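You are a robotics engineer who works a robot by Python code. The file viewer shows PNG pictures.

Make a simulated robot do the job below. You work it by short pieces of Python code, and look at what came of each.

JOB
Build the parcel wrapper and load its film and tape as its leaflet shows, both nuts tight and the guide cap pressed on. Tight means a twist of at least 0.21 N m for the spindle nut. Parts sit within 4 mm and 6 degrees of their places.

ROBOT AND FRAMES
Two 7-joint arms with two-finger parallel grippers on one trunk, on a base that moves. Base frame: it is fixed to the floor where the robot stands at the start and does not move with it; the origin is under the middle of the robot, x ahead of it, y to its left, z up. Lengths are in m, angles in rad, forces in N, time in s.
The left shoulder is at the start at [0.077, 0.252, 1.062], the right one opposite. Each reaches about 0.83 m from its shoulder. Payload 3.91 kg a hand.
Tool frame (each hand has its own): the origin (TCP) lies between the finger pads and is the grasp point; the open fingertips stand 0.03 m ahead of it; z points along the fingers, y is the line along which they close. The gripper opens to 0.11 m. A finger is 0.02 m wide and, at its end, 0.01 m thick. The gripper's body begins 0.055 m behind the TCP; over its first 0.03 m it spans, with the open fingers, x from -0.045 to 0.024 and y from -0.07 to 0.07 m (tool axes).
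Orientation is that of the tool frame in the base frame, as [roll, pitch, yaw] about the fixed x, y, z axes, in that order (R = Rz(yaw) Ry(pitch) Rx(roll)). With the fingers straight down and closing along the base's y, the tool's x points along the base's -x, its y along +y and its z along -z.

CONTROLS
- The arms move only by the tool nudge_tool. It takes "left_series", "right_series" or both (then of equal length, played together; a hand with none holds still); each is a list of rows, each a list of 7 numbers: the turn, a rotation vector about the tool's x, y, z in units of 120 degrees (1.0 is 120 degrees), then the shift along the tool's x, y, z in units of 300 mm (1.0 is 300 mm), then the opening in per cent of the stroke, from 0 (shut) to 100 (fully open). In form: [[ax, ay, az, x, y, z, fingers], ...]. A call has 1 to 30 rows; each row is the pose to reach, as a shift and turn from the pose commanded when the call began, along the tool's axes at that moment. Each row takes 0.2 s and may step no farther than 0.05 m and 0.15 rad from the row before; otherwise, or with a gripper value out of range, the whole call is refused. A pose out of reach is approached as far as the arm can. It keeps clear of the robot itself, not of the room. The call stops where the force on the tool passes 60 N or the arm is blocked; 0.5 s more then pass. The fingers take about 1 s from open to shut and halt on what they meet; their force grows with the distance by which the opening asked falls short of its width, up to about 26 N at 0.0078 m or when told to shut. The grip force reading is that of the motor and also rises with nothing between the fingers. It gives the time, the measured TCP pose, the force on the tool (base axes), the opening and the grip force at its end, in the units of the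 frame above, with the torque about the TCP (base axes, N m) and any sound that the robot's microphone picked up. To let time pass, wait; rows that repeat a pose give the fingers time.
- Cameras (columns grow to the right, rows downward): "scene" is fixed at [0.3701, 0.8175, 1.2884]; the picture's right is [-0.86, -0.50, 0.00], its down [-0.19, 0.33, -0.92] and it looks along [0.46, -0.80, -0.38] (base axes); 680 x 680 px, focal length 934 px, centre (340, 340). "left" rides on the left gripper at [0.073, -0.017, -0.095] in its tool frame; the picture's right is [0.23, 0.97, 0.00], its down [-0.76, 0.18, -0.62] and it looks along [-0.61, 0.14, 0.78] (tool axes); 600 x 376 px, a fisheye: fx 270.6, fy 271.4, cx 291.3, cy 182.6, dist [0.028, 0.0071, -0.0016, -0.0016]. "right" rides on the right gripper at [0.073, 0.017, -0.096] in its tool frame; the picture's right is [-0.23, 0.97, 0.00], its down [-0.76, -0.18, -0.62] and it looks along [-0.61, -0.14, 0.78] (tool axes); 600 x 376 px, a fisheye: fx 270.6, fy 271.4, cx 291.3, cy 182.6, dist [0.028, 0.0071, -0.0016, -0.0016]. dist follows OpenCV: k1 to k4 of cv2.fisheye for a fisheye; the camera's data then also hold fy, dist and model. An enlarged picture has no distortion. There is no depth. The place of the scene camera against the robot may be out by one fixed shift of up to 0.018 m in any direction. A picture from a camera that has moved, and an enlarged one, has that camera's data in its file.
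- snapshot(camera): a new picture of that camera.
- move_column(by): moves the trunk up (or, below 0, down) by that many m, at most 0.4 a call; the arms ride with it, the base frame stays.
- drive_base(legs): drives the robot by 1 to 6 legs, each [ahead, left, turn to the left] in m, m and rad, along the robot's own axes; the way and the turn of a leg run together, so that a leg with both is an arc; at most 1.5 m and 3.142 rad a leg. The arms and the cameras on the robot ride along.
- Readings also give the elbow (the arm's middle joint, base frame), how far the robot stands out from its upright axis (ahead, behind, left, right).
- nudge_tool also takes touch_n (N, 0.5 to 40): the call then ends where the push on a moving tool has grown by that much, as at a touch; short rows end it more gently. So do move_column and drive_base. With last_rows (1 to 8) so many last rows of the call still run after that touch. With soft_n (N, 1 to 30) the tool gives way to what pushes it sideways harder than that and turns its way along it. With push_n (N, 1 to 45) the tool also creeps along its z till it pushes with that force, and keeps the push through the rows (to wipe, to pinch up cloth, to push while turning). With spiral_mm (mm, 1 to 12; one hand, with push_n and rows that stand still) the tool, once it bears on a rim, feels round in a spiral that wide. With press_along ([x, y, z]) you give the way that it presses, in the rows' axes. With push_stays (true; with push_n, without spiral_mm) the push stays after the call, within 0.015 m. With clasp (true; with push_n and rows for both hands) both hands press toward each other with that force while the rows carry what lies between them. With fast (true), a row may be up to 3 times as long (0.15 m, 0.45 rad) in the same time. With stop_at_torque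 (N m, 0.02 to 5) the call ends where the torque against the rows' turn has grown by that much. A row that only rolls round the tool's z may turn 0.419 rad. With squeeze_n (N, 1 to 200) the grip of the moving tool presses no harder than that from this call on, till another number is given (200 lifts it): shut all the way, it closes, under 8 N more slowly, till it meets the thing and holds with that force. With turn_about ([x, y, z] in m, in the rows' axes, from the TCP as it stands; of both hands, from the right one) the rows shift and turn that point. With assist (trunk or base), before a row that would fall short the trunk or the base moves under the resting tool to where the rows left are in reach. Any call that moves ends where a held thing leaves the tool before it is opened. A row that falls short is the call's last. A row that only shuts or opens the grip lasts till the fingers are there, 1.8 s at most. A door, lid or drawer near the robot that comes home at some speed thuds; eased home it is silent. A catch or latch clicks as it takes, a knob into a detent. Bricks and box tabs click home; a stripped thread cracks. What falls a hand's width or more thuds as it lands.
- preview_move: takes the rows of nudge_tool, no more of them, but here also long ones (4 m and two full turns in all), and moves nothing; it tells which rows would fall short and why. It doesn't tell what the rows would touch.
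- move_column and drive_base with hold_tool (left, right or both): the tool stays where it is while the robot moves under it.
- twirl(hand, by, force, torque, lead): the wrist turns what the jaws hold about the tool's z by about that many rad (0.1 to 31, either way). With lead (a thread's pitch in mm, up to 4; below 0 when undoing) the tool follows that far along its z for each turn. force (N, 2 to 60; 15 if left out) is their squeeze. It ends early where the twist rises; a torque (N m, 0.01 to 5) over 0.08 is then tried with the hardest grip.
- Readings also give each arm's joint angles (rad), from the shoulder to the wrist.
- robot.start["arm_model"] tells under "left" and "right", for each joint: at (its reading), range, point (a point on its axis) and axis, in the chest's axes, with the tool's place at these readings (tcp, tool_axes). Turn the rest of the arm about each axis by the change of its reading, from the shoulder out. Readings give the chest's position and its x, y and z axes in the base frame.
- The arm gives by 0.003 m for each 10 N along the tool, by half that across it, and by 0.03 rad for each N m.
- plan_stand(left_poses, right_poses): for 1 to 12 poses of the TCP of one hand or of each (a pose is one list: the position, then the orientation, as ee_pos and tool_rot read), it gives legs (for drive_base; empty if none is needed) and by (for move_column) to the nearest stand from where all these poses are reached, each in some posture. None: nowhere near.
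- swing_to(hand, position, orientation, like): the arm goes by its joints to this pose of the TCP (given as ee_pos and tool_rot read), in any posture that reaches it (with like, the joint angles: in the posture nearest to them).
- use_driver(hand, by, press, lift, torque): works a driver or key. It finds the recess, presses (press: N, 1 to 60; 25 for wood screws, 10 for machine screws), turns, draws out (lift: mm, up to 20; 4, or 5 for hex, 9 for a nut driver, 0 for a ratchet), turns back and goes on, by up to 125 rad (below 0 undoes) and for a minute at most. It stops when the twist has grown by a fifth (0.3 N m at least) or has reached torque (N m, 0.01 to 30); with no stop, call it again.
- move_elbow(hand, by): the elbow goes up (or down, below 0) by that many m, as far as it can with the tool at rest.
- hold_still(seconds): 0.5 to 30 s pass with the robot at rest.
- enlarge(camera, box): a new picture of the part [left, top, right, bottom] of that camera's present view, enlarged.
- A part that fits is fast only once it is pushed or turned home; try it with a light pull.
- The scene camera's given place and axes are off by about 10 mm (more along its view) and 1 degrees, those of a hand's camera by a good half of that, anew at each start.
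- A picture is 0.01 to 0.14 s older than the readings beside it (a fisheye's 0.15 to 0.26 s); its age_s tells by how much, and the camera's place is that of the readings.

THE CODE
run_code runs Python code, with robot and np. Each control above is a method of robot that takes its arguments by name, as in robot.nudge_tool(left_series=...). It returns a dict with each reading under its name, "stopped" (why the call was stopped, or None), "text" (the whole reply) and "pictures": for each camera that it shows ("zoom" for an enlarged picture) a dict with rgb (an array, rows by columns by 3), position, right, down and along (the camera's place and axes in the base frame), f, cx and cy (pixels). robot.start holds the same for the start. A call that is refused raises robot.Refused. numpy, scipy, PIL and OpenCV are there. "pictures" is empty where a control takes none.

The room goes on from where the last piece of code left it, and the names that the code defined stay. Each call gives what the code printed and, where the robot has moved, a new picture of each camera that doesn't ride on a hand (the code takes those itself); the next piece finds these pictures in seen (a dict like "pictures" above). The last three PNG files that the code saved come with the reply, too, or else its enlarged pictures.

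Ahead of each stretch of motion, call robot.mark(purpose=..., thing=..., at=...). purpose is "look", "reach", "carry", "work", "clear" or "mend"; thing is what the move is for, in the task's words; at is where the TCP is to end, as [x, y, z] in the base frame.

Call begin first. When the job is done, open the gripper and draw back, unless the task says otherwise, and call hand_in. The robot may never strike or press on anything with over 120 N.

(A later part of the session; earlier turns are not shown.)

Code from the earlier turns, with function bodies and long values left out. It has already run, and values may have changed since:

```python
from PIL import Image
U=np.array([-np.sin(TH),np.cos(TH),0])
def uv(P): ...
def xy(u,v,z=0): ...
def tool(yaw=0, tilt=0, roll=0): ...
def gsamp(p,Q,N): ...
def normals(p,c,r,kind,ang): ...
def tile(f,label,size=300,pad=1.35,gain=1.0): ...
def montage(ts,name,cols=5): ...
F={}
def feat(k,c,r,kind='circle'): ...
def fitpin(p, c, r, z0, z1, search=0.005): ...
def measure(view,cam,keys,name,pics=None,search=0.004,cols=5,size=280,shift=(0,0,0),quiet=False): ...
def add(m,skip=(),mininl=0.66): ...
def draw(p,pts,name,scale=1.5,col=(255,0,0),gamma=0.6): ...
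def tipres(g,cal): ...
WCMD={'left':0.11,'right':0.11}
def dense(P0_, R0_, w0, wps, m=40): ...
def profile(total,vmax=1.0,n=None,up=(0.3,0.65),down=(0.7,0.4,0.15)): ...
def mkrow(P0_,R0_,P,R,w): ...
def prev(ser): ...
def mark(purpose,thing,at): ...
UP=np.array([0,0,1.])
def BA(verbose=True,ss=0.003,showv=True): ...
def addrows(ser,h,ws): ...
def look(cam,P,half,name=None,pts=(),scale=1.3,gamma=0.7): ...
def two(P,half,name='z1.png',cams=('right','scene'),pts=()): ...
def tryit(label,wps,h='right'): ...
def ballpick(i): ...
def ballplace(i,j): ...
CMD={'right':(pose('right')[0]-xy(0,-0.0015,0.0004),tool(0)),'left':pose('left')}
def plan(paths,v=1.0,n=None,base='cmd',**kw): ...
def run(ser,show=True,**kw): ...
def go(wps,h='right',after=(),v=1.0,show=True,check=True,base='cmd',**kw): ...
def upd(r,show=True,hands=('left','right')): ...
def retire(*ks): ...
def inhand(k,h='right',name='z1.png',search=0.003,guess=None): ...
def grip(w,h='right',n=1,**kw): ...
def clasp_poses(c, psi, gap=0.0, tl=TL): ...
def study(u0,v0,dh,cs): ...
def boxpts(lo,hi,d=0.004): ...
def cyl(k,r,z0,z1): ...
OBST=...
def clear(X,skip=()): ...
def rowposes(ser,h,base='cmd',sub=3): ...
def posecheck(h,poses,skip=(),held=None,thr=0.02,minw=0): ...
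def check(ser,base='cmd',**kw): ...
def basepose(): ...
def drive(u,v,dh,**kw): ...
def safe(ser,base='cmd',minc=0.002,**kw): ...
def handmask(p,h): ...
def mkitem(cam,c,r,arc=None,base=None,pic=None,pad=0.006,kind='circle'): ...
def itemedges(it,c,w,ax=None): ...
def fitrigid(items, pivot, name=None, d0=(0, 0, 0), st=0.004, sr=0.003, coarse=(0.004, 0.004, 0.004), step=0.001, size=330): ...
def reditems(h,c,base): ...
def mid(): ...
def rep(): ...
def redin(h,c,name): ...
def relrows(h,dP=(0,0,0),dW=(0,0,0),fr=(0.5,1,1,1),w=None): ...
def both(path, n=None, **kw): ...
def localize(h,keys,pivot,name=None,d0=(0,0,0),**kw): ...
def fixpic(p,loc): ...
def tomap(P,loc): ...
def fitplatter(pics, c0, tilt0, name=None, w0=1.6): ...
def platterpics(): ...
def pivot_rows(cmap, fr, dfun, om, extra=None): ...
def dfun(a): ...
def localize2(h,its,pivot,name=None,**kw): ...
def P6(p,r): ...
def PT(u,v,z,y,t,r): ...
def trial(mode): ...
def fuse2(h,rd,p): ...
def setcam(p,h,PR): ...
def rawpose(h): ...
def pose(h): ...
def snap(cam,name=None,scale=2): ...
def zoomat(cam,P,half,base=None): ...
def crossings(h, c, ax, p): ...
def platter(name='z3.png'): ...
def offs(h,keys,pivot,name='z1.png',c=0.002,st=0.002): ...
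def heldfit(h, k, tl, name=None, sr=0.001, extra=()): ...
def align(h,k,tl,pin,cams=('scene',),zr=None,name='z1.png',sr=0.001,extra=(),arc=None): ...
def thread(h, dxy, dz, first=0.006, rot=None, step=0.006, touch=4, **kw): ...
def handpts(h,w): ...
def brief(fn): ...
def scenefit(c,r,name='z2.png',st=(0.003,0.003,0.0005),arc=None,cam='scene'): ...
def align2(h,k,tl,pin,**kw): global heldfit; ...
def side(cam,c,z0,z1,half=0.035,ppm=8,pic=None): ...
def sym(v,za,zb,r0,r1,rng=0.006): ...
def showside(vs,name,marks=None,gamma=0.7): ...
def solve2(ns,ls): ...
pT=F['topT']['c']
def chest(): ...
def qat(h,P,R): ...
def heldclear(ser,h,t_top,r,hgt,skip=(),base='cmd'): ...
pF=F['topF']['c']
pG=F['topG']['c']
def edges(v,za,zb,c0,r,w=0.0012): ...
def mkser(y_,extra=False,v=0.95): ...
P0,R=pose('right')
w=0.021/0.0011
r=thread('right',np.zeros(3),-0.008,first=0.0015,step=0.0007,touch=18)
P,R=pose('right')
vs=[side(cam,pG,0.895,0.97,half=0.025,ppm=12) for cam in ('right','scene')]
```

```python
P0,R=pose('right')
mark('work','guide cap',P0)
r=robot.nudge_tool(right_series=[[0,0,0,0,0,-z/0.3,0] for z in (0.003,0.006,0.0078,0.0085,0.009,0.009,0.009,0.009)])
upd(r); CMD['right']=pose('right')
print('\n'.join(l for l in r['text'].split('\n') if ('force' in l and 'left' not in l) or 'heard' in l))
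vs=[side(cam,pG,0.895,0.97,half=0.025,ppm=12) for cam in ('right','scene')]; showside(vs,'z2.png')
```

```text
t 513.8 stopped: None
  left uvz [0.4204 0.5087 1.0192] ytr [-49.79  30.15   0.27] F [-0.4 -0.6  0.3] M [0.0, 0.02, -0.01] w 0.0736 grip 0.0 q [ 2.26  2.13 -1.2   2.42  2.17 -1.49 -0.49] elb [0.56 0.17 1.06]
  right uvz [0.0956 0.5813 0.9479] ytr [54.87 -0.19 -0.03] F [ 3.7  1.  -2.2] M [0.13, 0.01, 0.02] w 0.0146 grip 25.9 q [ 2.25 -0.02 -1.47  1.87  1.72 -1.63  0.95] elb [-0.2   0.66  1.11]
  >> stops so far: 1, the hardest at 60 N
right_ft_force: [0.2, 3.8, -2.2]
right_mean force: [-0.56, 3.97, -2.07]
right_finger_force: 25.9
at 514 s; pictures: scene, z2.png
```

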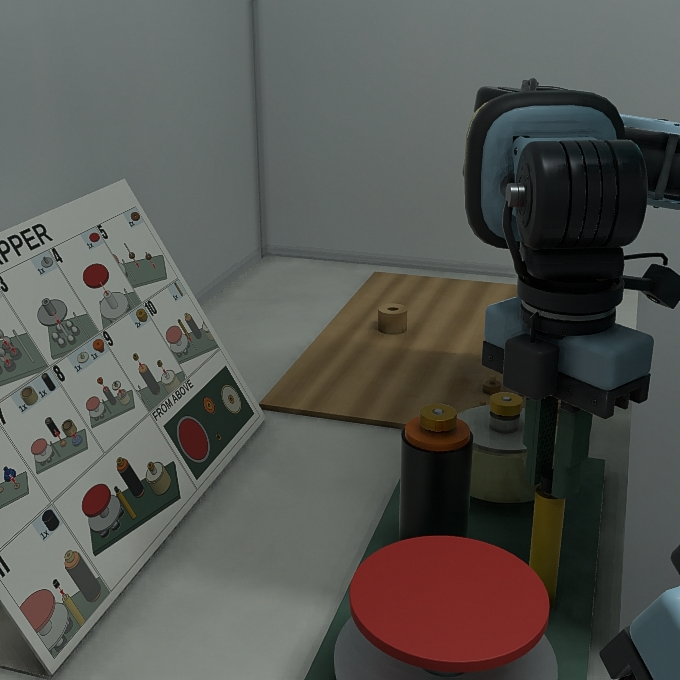

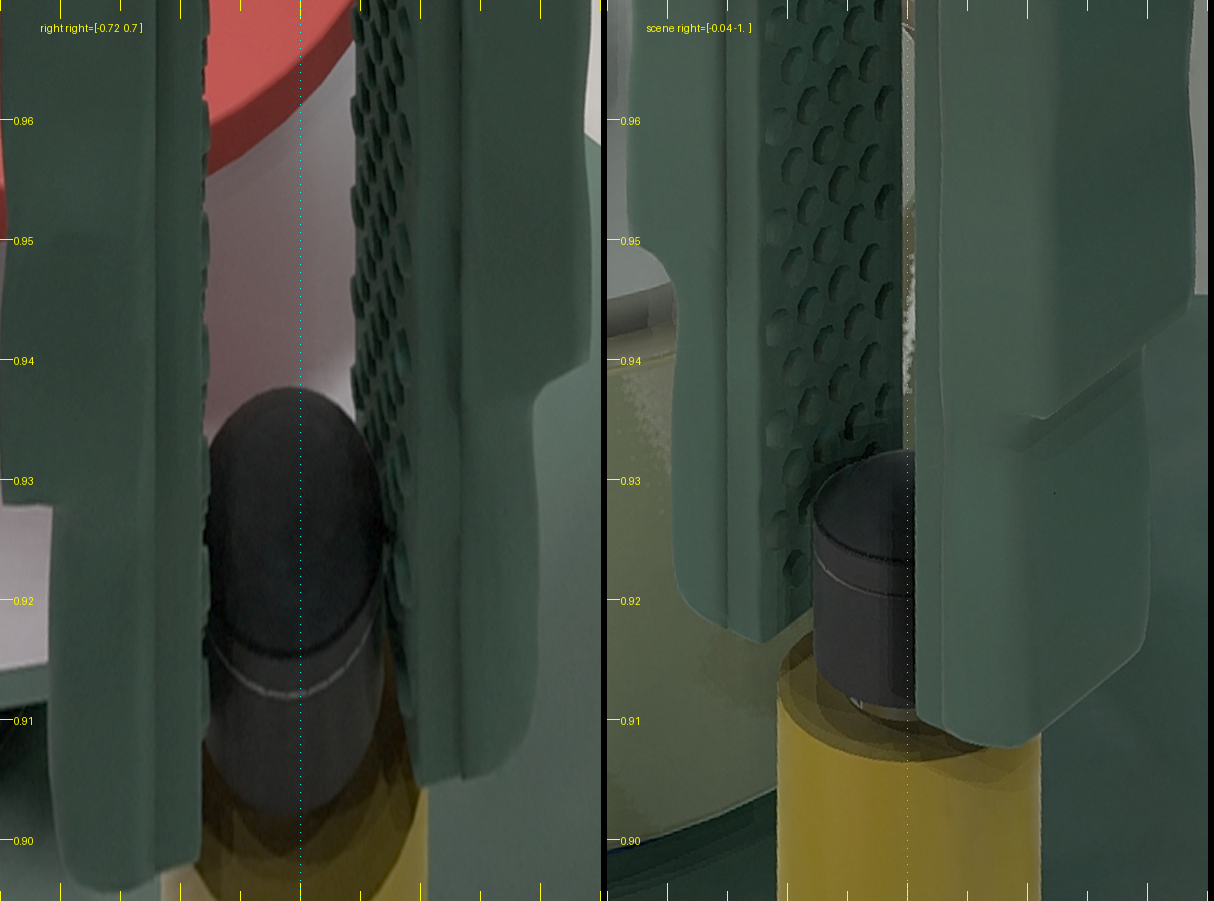

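```python
OBST['capG']=(pG[:2].copy(),0.008,0.8128,0.931)
Pe=xy(-0.24,0.65,1.03)
mark('clear','guide cap',Pe)
WCMD['right']=0.0
r=grip(0.034)
print([l for l in r['text'].split('\n') if 'heard' in l])
Pc,Rcm=CMD['right']
wr=[(Pc+UP*0.05,None,None,0.025),(xy(-0.08,0.64,1.03),tool(60,12,0),0.07,0.08),(Pe,tool(65,25,0),0.08,0)]
ser=addrows(plan({'right':wr},v=0.9),'right',[None,None]); print(len(ser['right_series']))
safe(ser,skip=('yel','capG'),thr=0.035)
r=run(ser)
print([l for l in r['text'].split('\n') if 'heard' in l])
p=zoomat('scene',xy(0.08,0.63,0.87),0.15); Image.fromarray((255*(p['rgb']/255.)**0.75).astype(np.uint8)).resize((1000,1000),Image.LANCZOS).save('z1.png')
p=zoomat('right',xy(0.06,0.63,0.87),0.17); Image.fromarray((255*(p['rgb']/255.)**0.75).astype(np.uint8)[::-1,::-1]).resize((900,900),Image.LANCZOS).save('z2.png')
p=zoomat('left',xy(0.1,0.63,0.87),0.19); Image.fromarray((255*(p['rgb']/255.)**0.75).astype(np.uint8)[::-1,::-1]).resize((900,900),Image.LANCZOS).save('z3.png')
```

```text
t 514.8 stopped: None
  right uvz [0.0955 0.5812 0.9485] ytr [54.97 -0.39  0.02] F [ 0.8 -0.2 -0.2] M [-0.01, -0.02, 0.01] w 0.0337 grip 0.0 q [ 2.25 -0.03 -1.47  1.87  1.72 -1.63  0.95] elb [-0.2   0.65  1.12]
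  >> stops so far: 1, the hardest at 60 N
   err mm [-0.  -0.   0.6]
[]
14
right near: [('pinG', 'finger', 12, '0/42')]
t 517.7 stopped: None
  right uvz [-0.2406  0.6509  1.033 ] ytr [65.06 25.07  0.01] F [-0.4 -0.2  0.5] M [0.0, -0.01, 0.0] w 0.0796 grip 0.1 q [ 2.    1.23 -0.96  2.26  1.9  -1.54 -0.05] elb [-0.55  0.46  1.07]
  >> stops so far: 1, the hardest at 60 N
   err mm [-0.6  0.9  3. ]
[]
at 518 s; pictures: scene, z1.png, z2.png, z3.png
```

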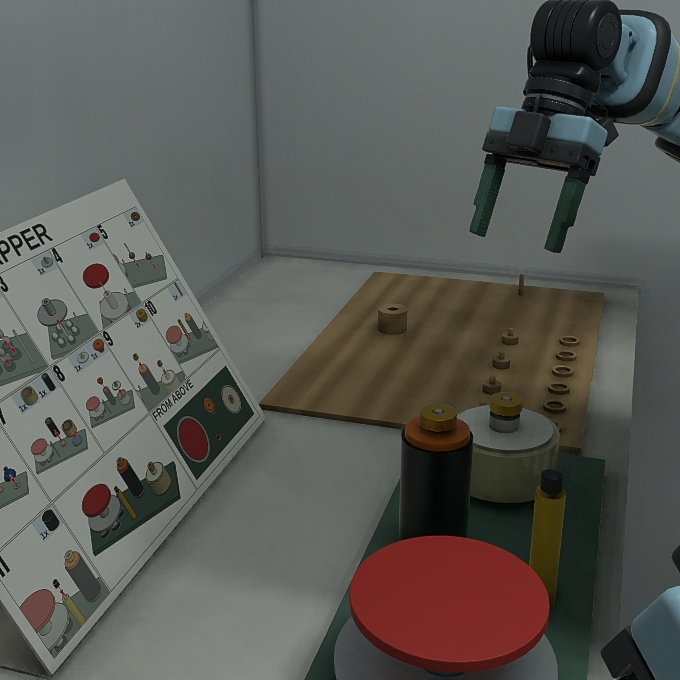

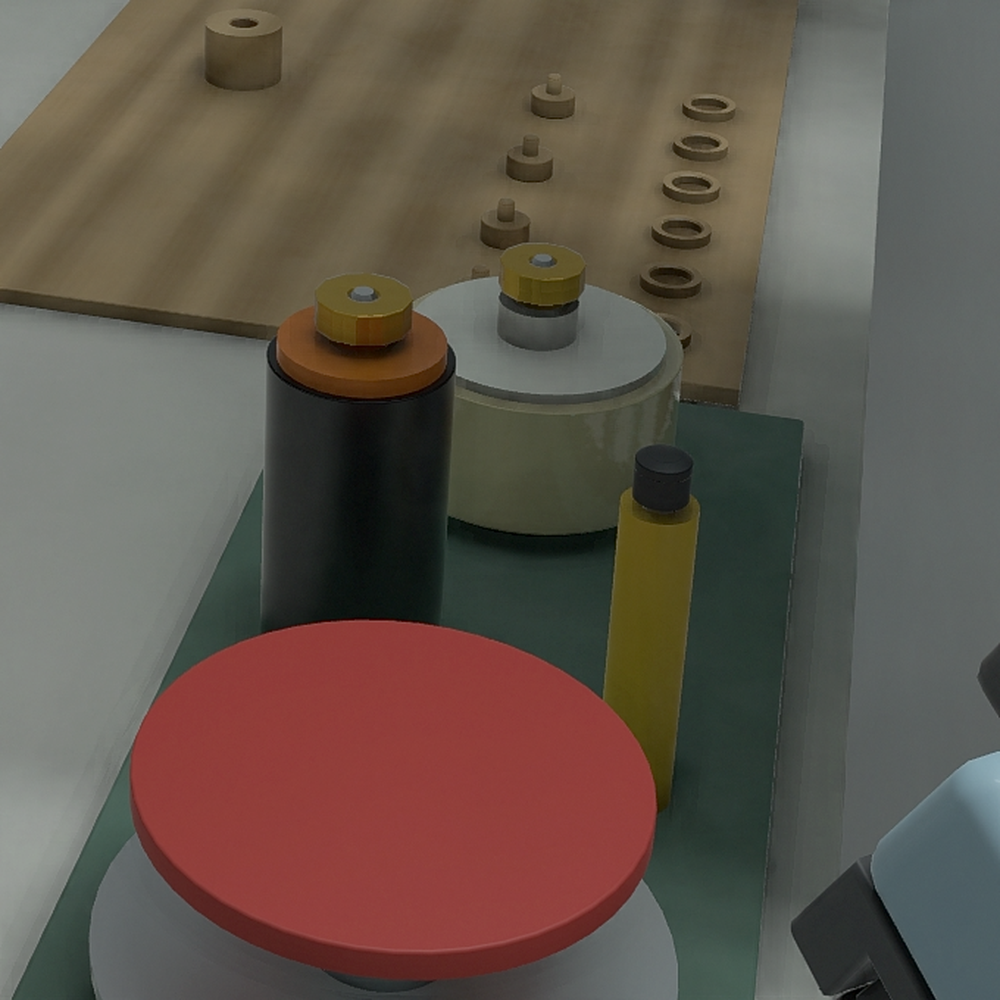

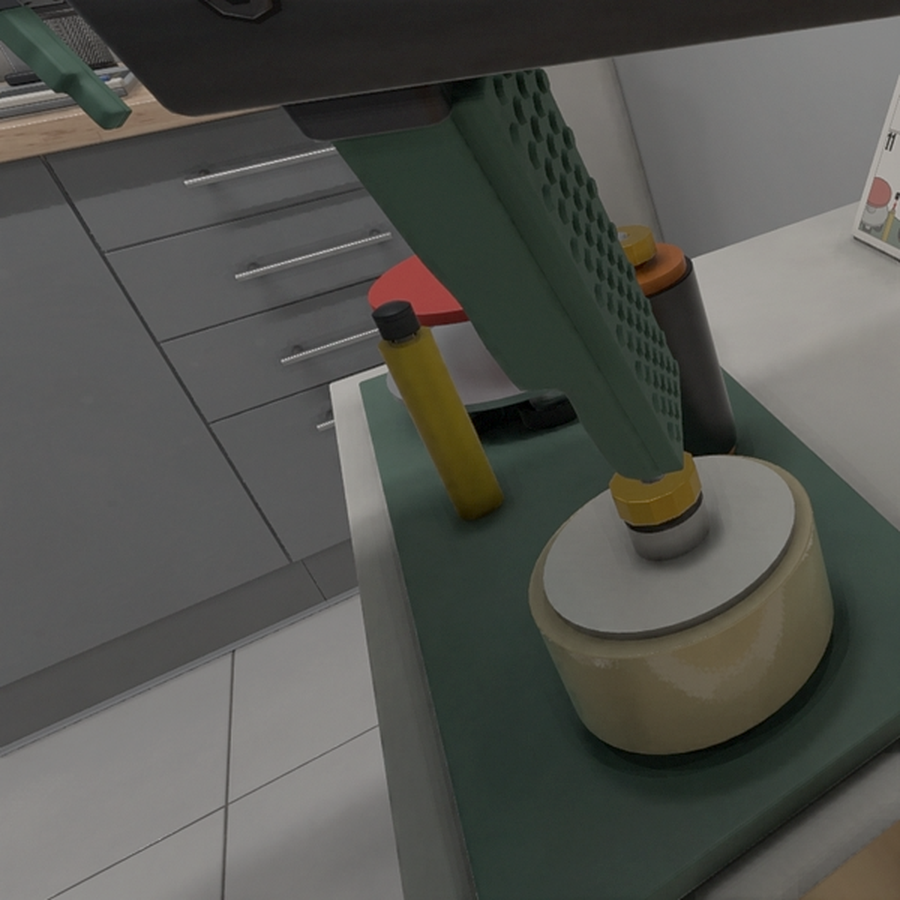

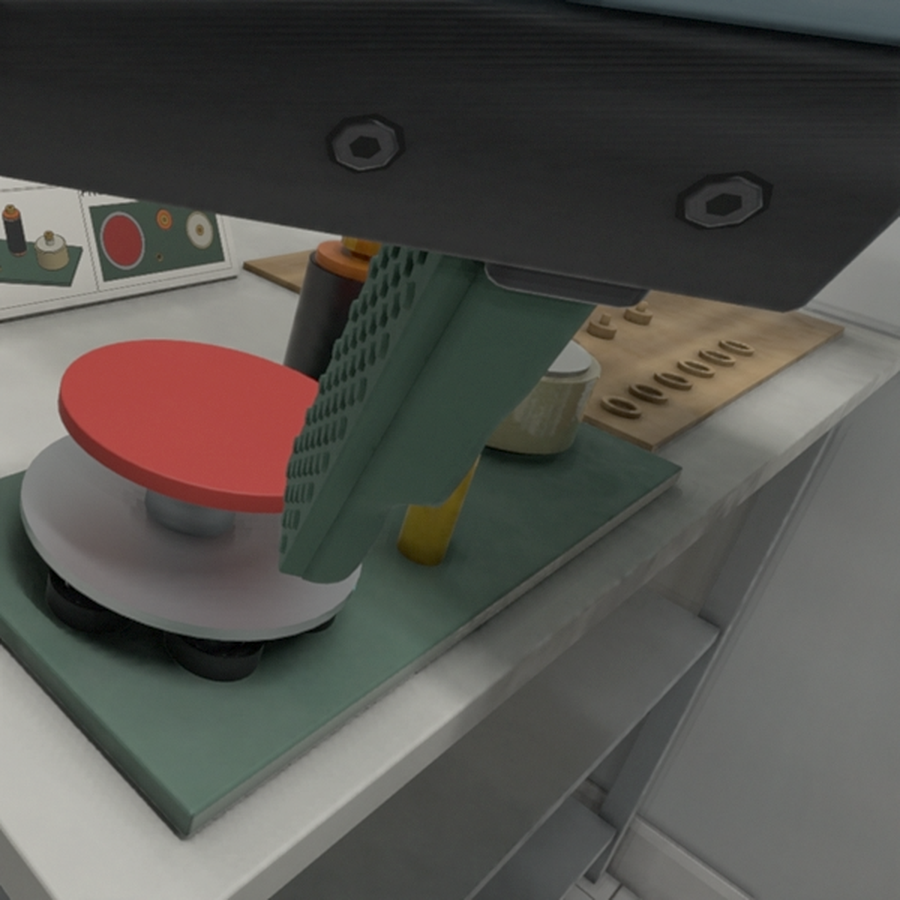

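```python
p=robot.enlarge(camera='scene',box=[0,170,270,440])['pictures']['zoom']; a=p['rgb']
p=robot.enlarge(camera='scene',box=[0,400,270,670])['pictures']['zoom']; b=p['rgb']
Image.fromarray((255*(np.concatenate([a,b],1)/255.)**0.7).astype(np.uint8)).save('z1.png')
vs=[side('scene',pG,0.895,0.945,half=0.02,ppm=10),side('scene',pF,0.905,0.955,half=0.03,ppm=10),side('scene',pT,0.862,0.912,half=0.02,ppm=10)]; showside(vs,'z2.png')
vs=[side(cam,F['topC']['c'],0.77,0.94,half=0.085,ppm=4) for cam in ('scene','left')]; showside(vs,'z3.png')
```

```text
at 518 s; pictures: z1.png, z2.png, z3.png
```

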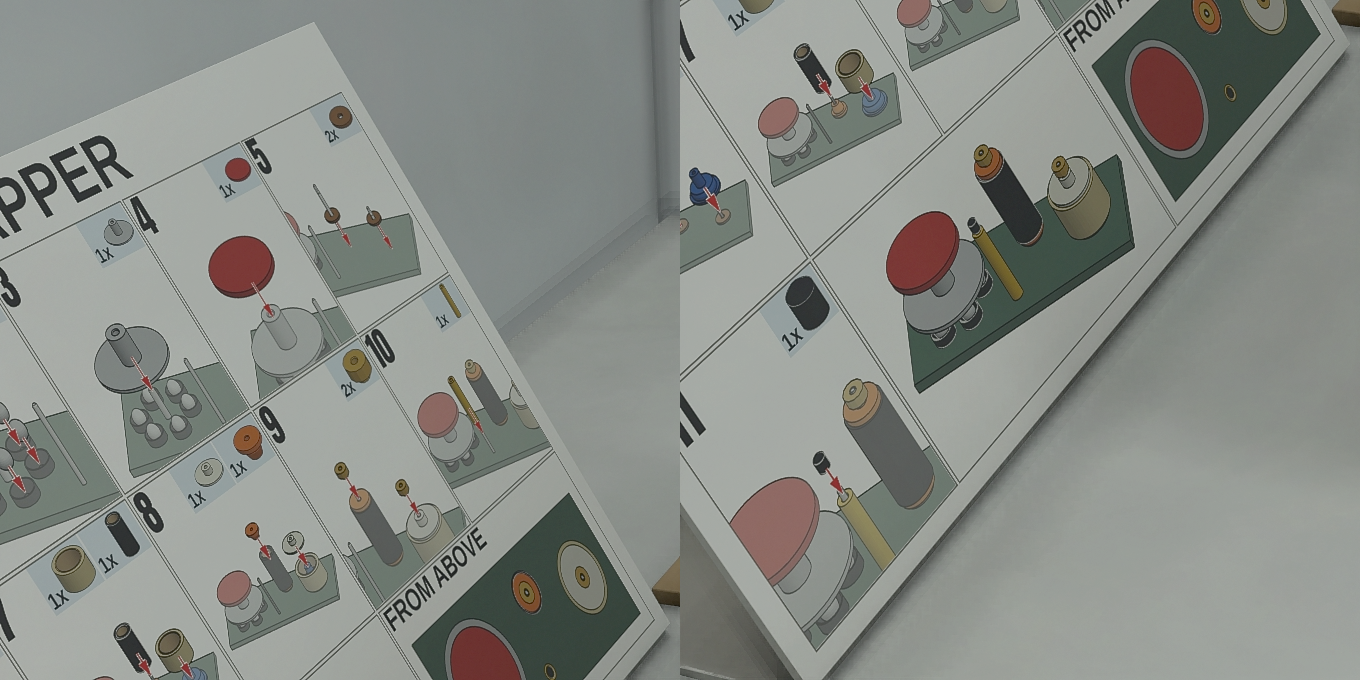

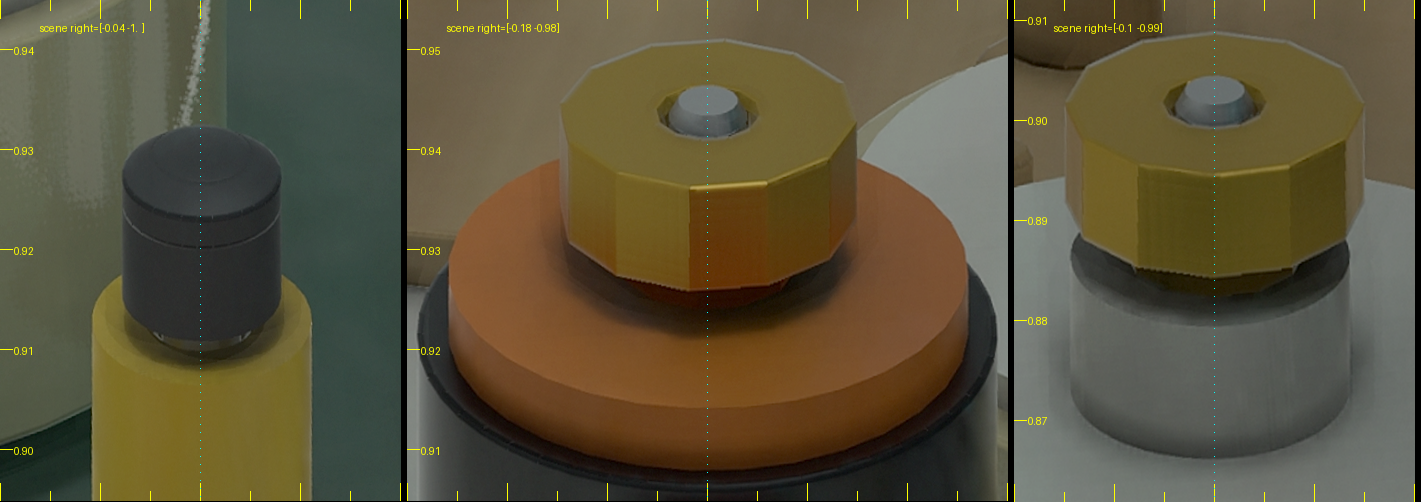

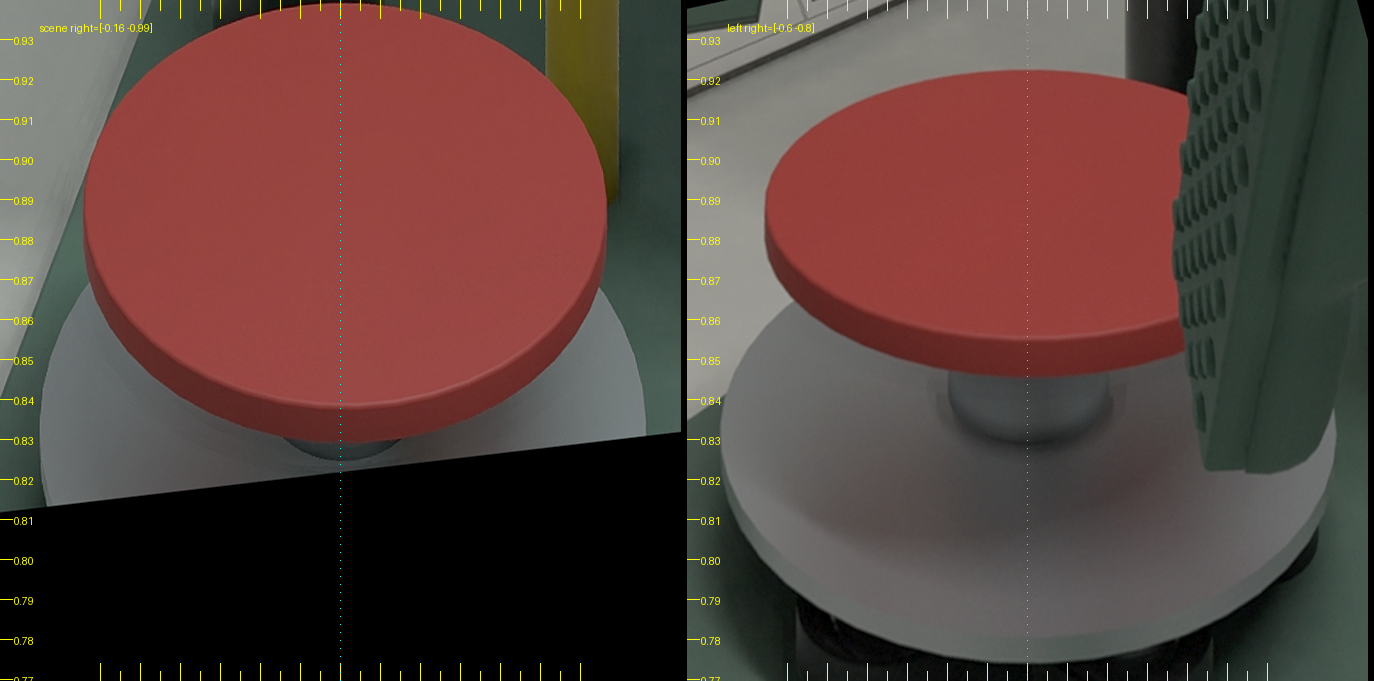

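Request:
hand_in()

```text
Handed in.
```

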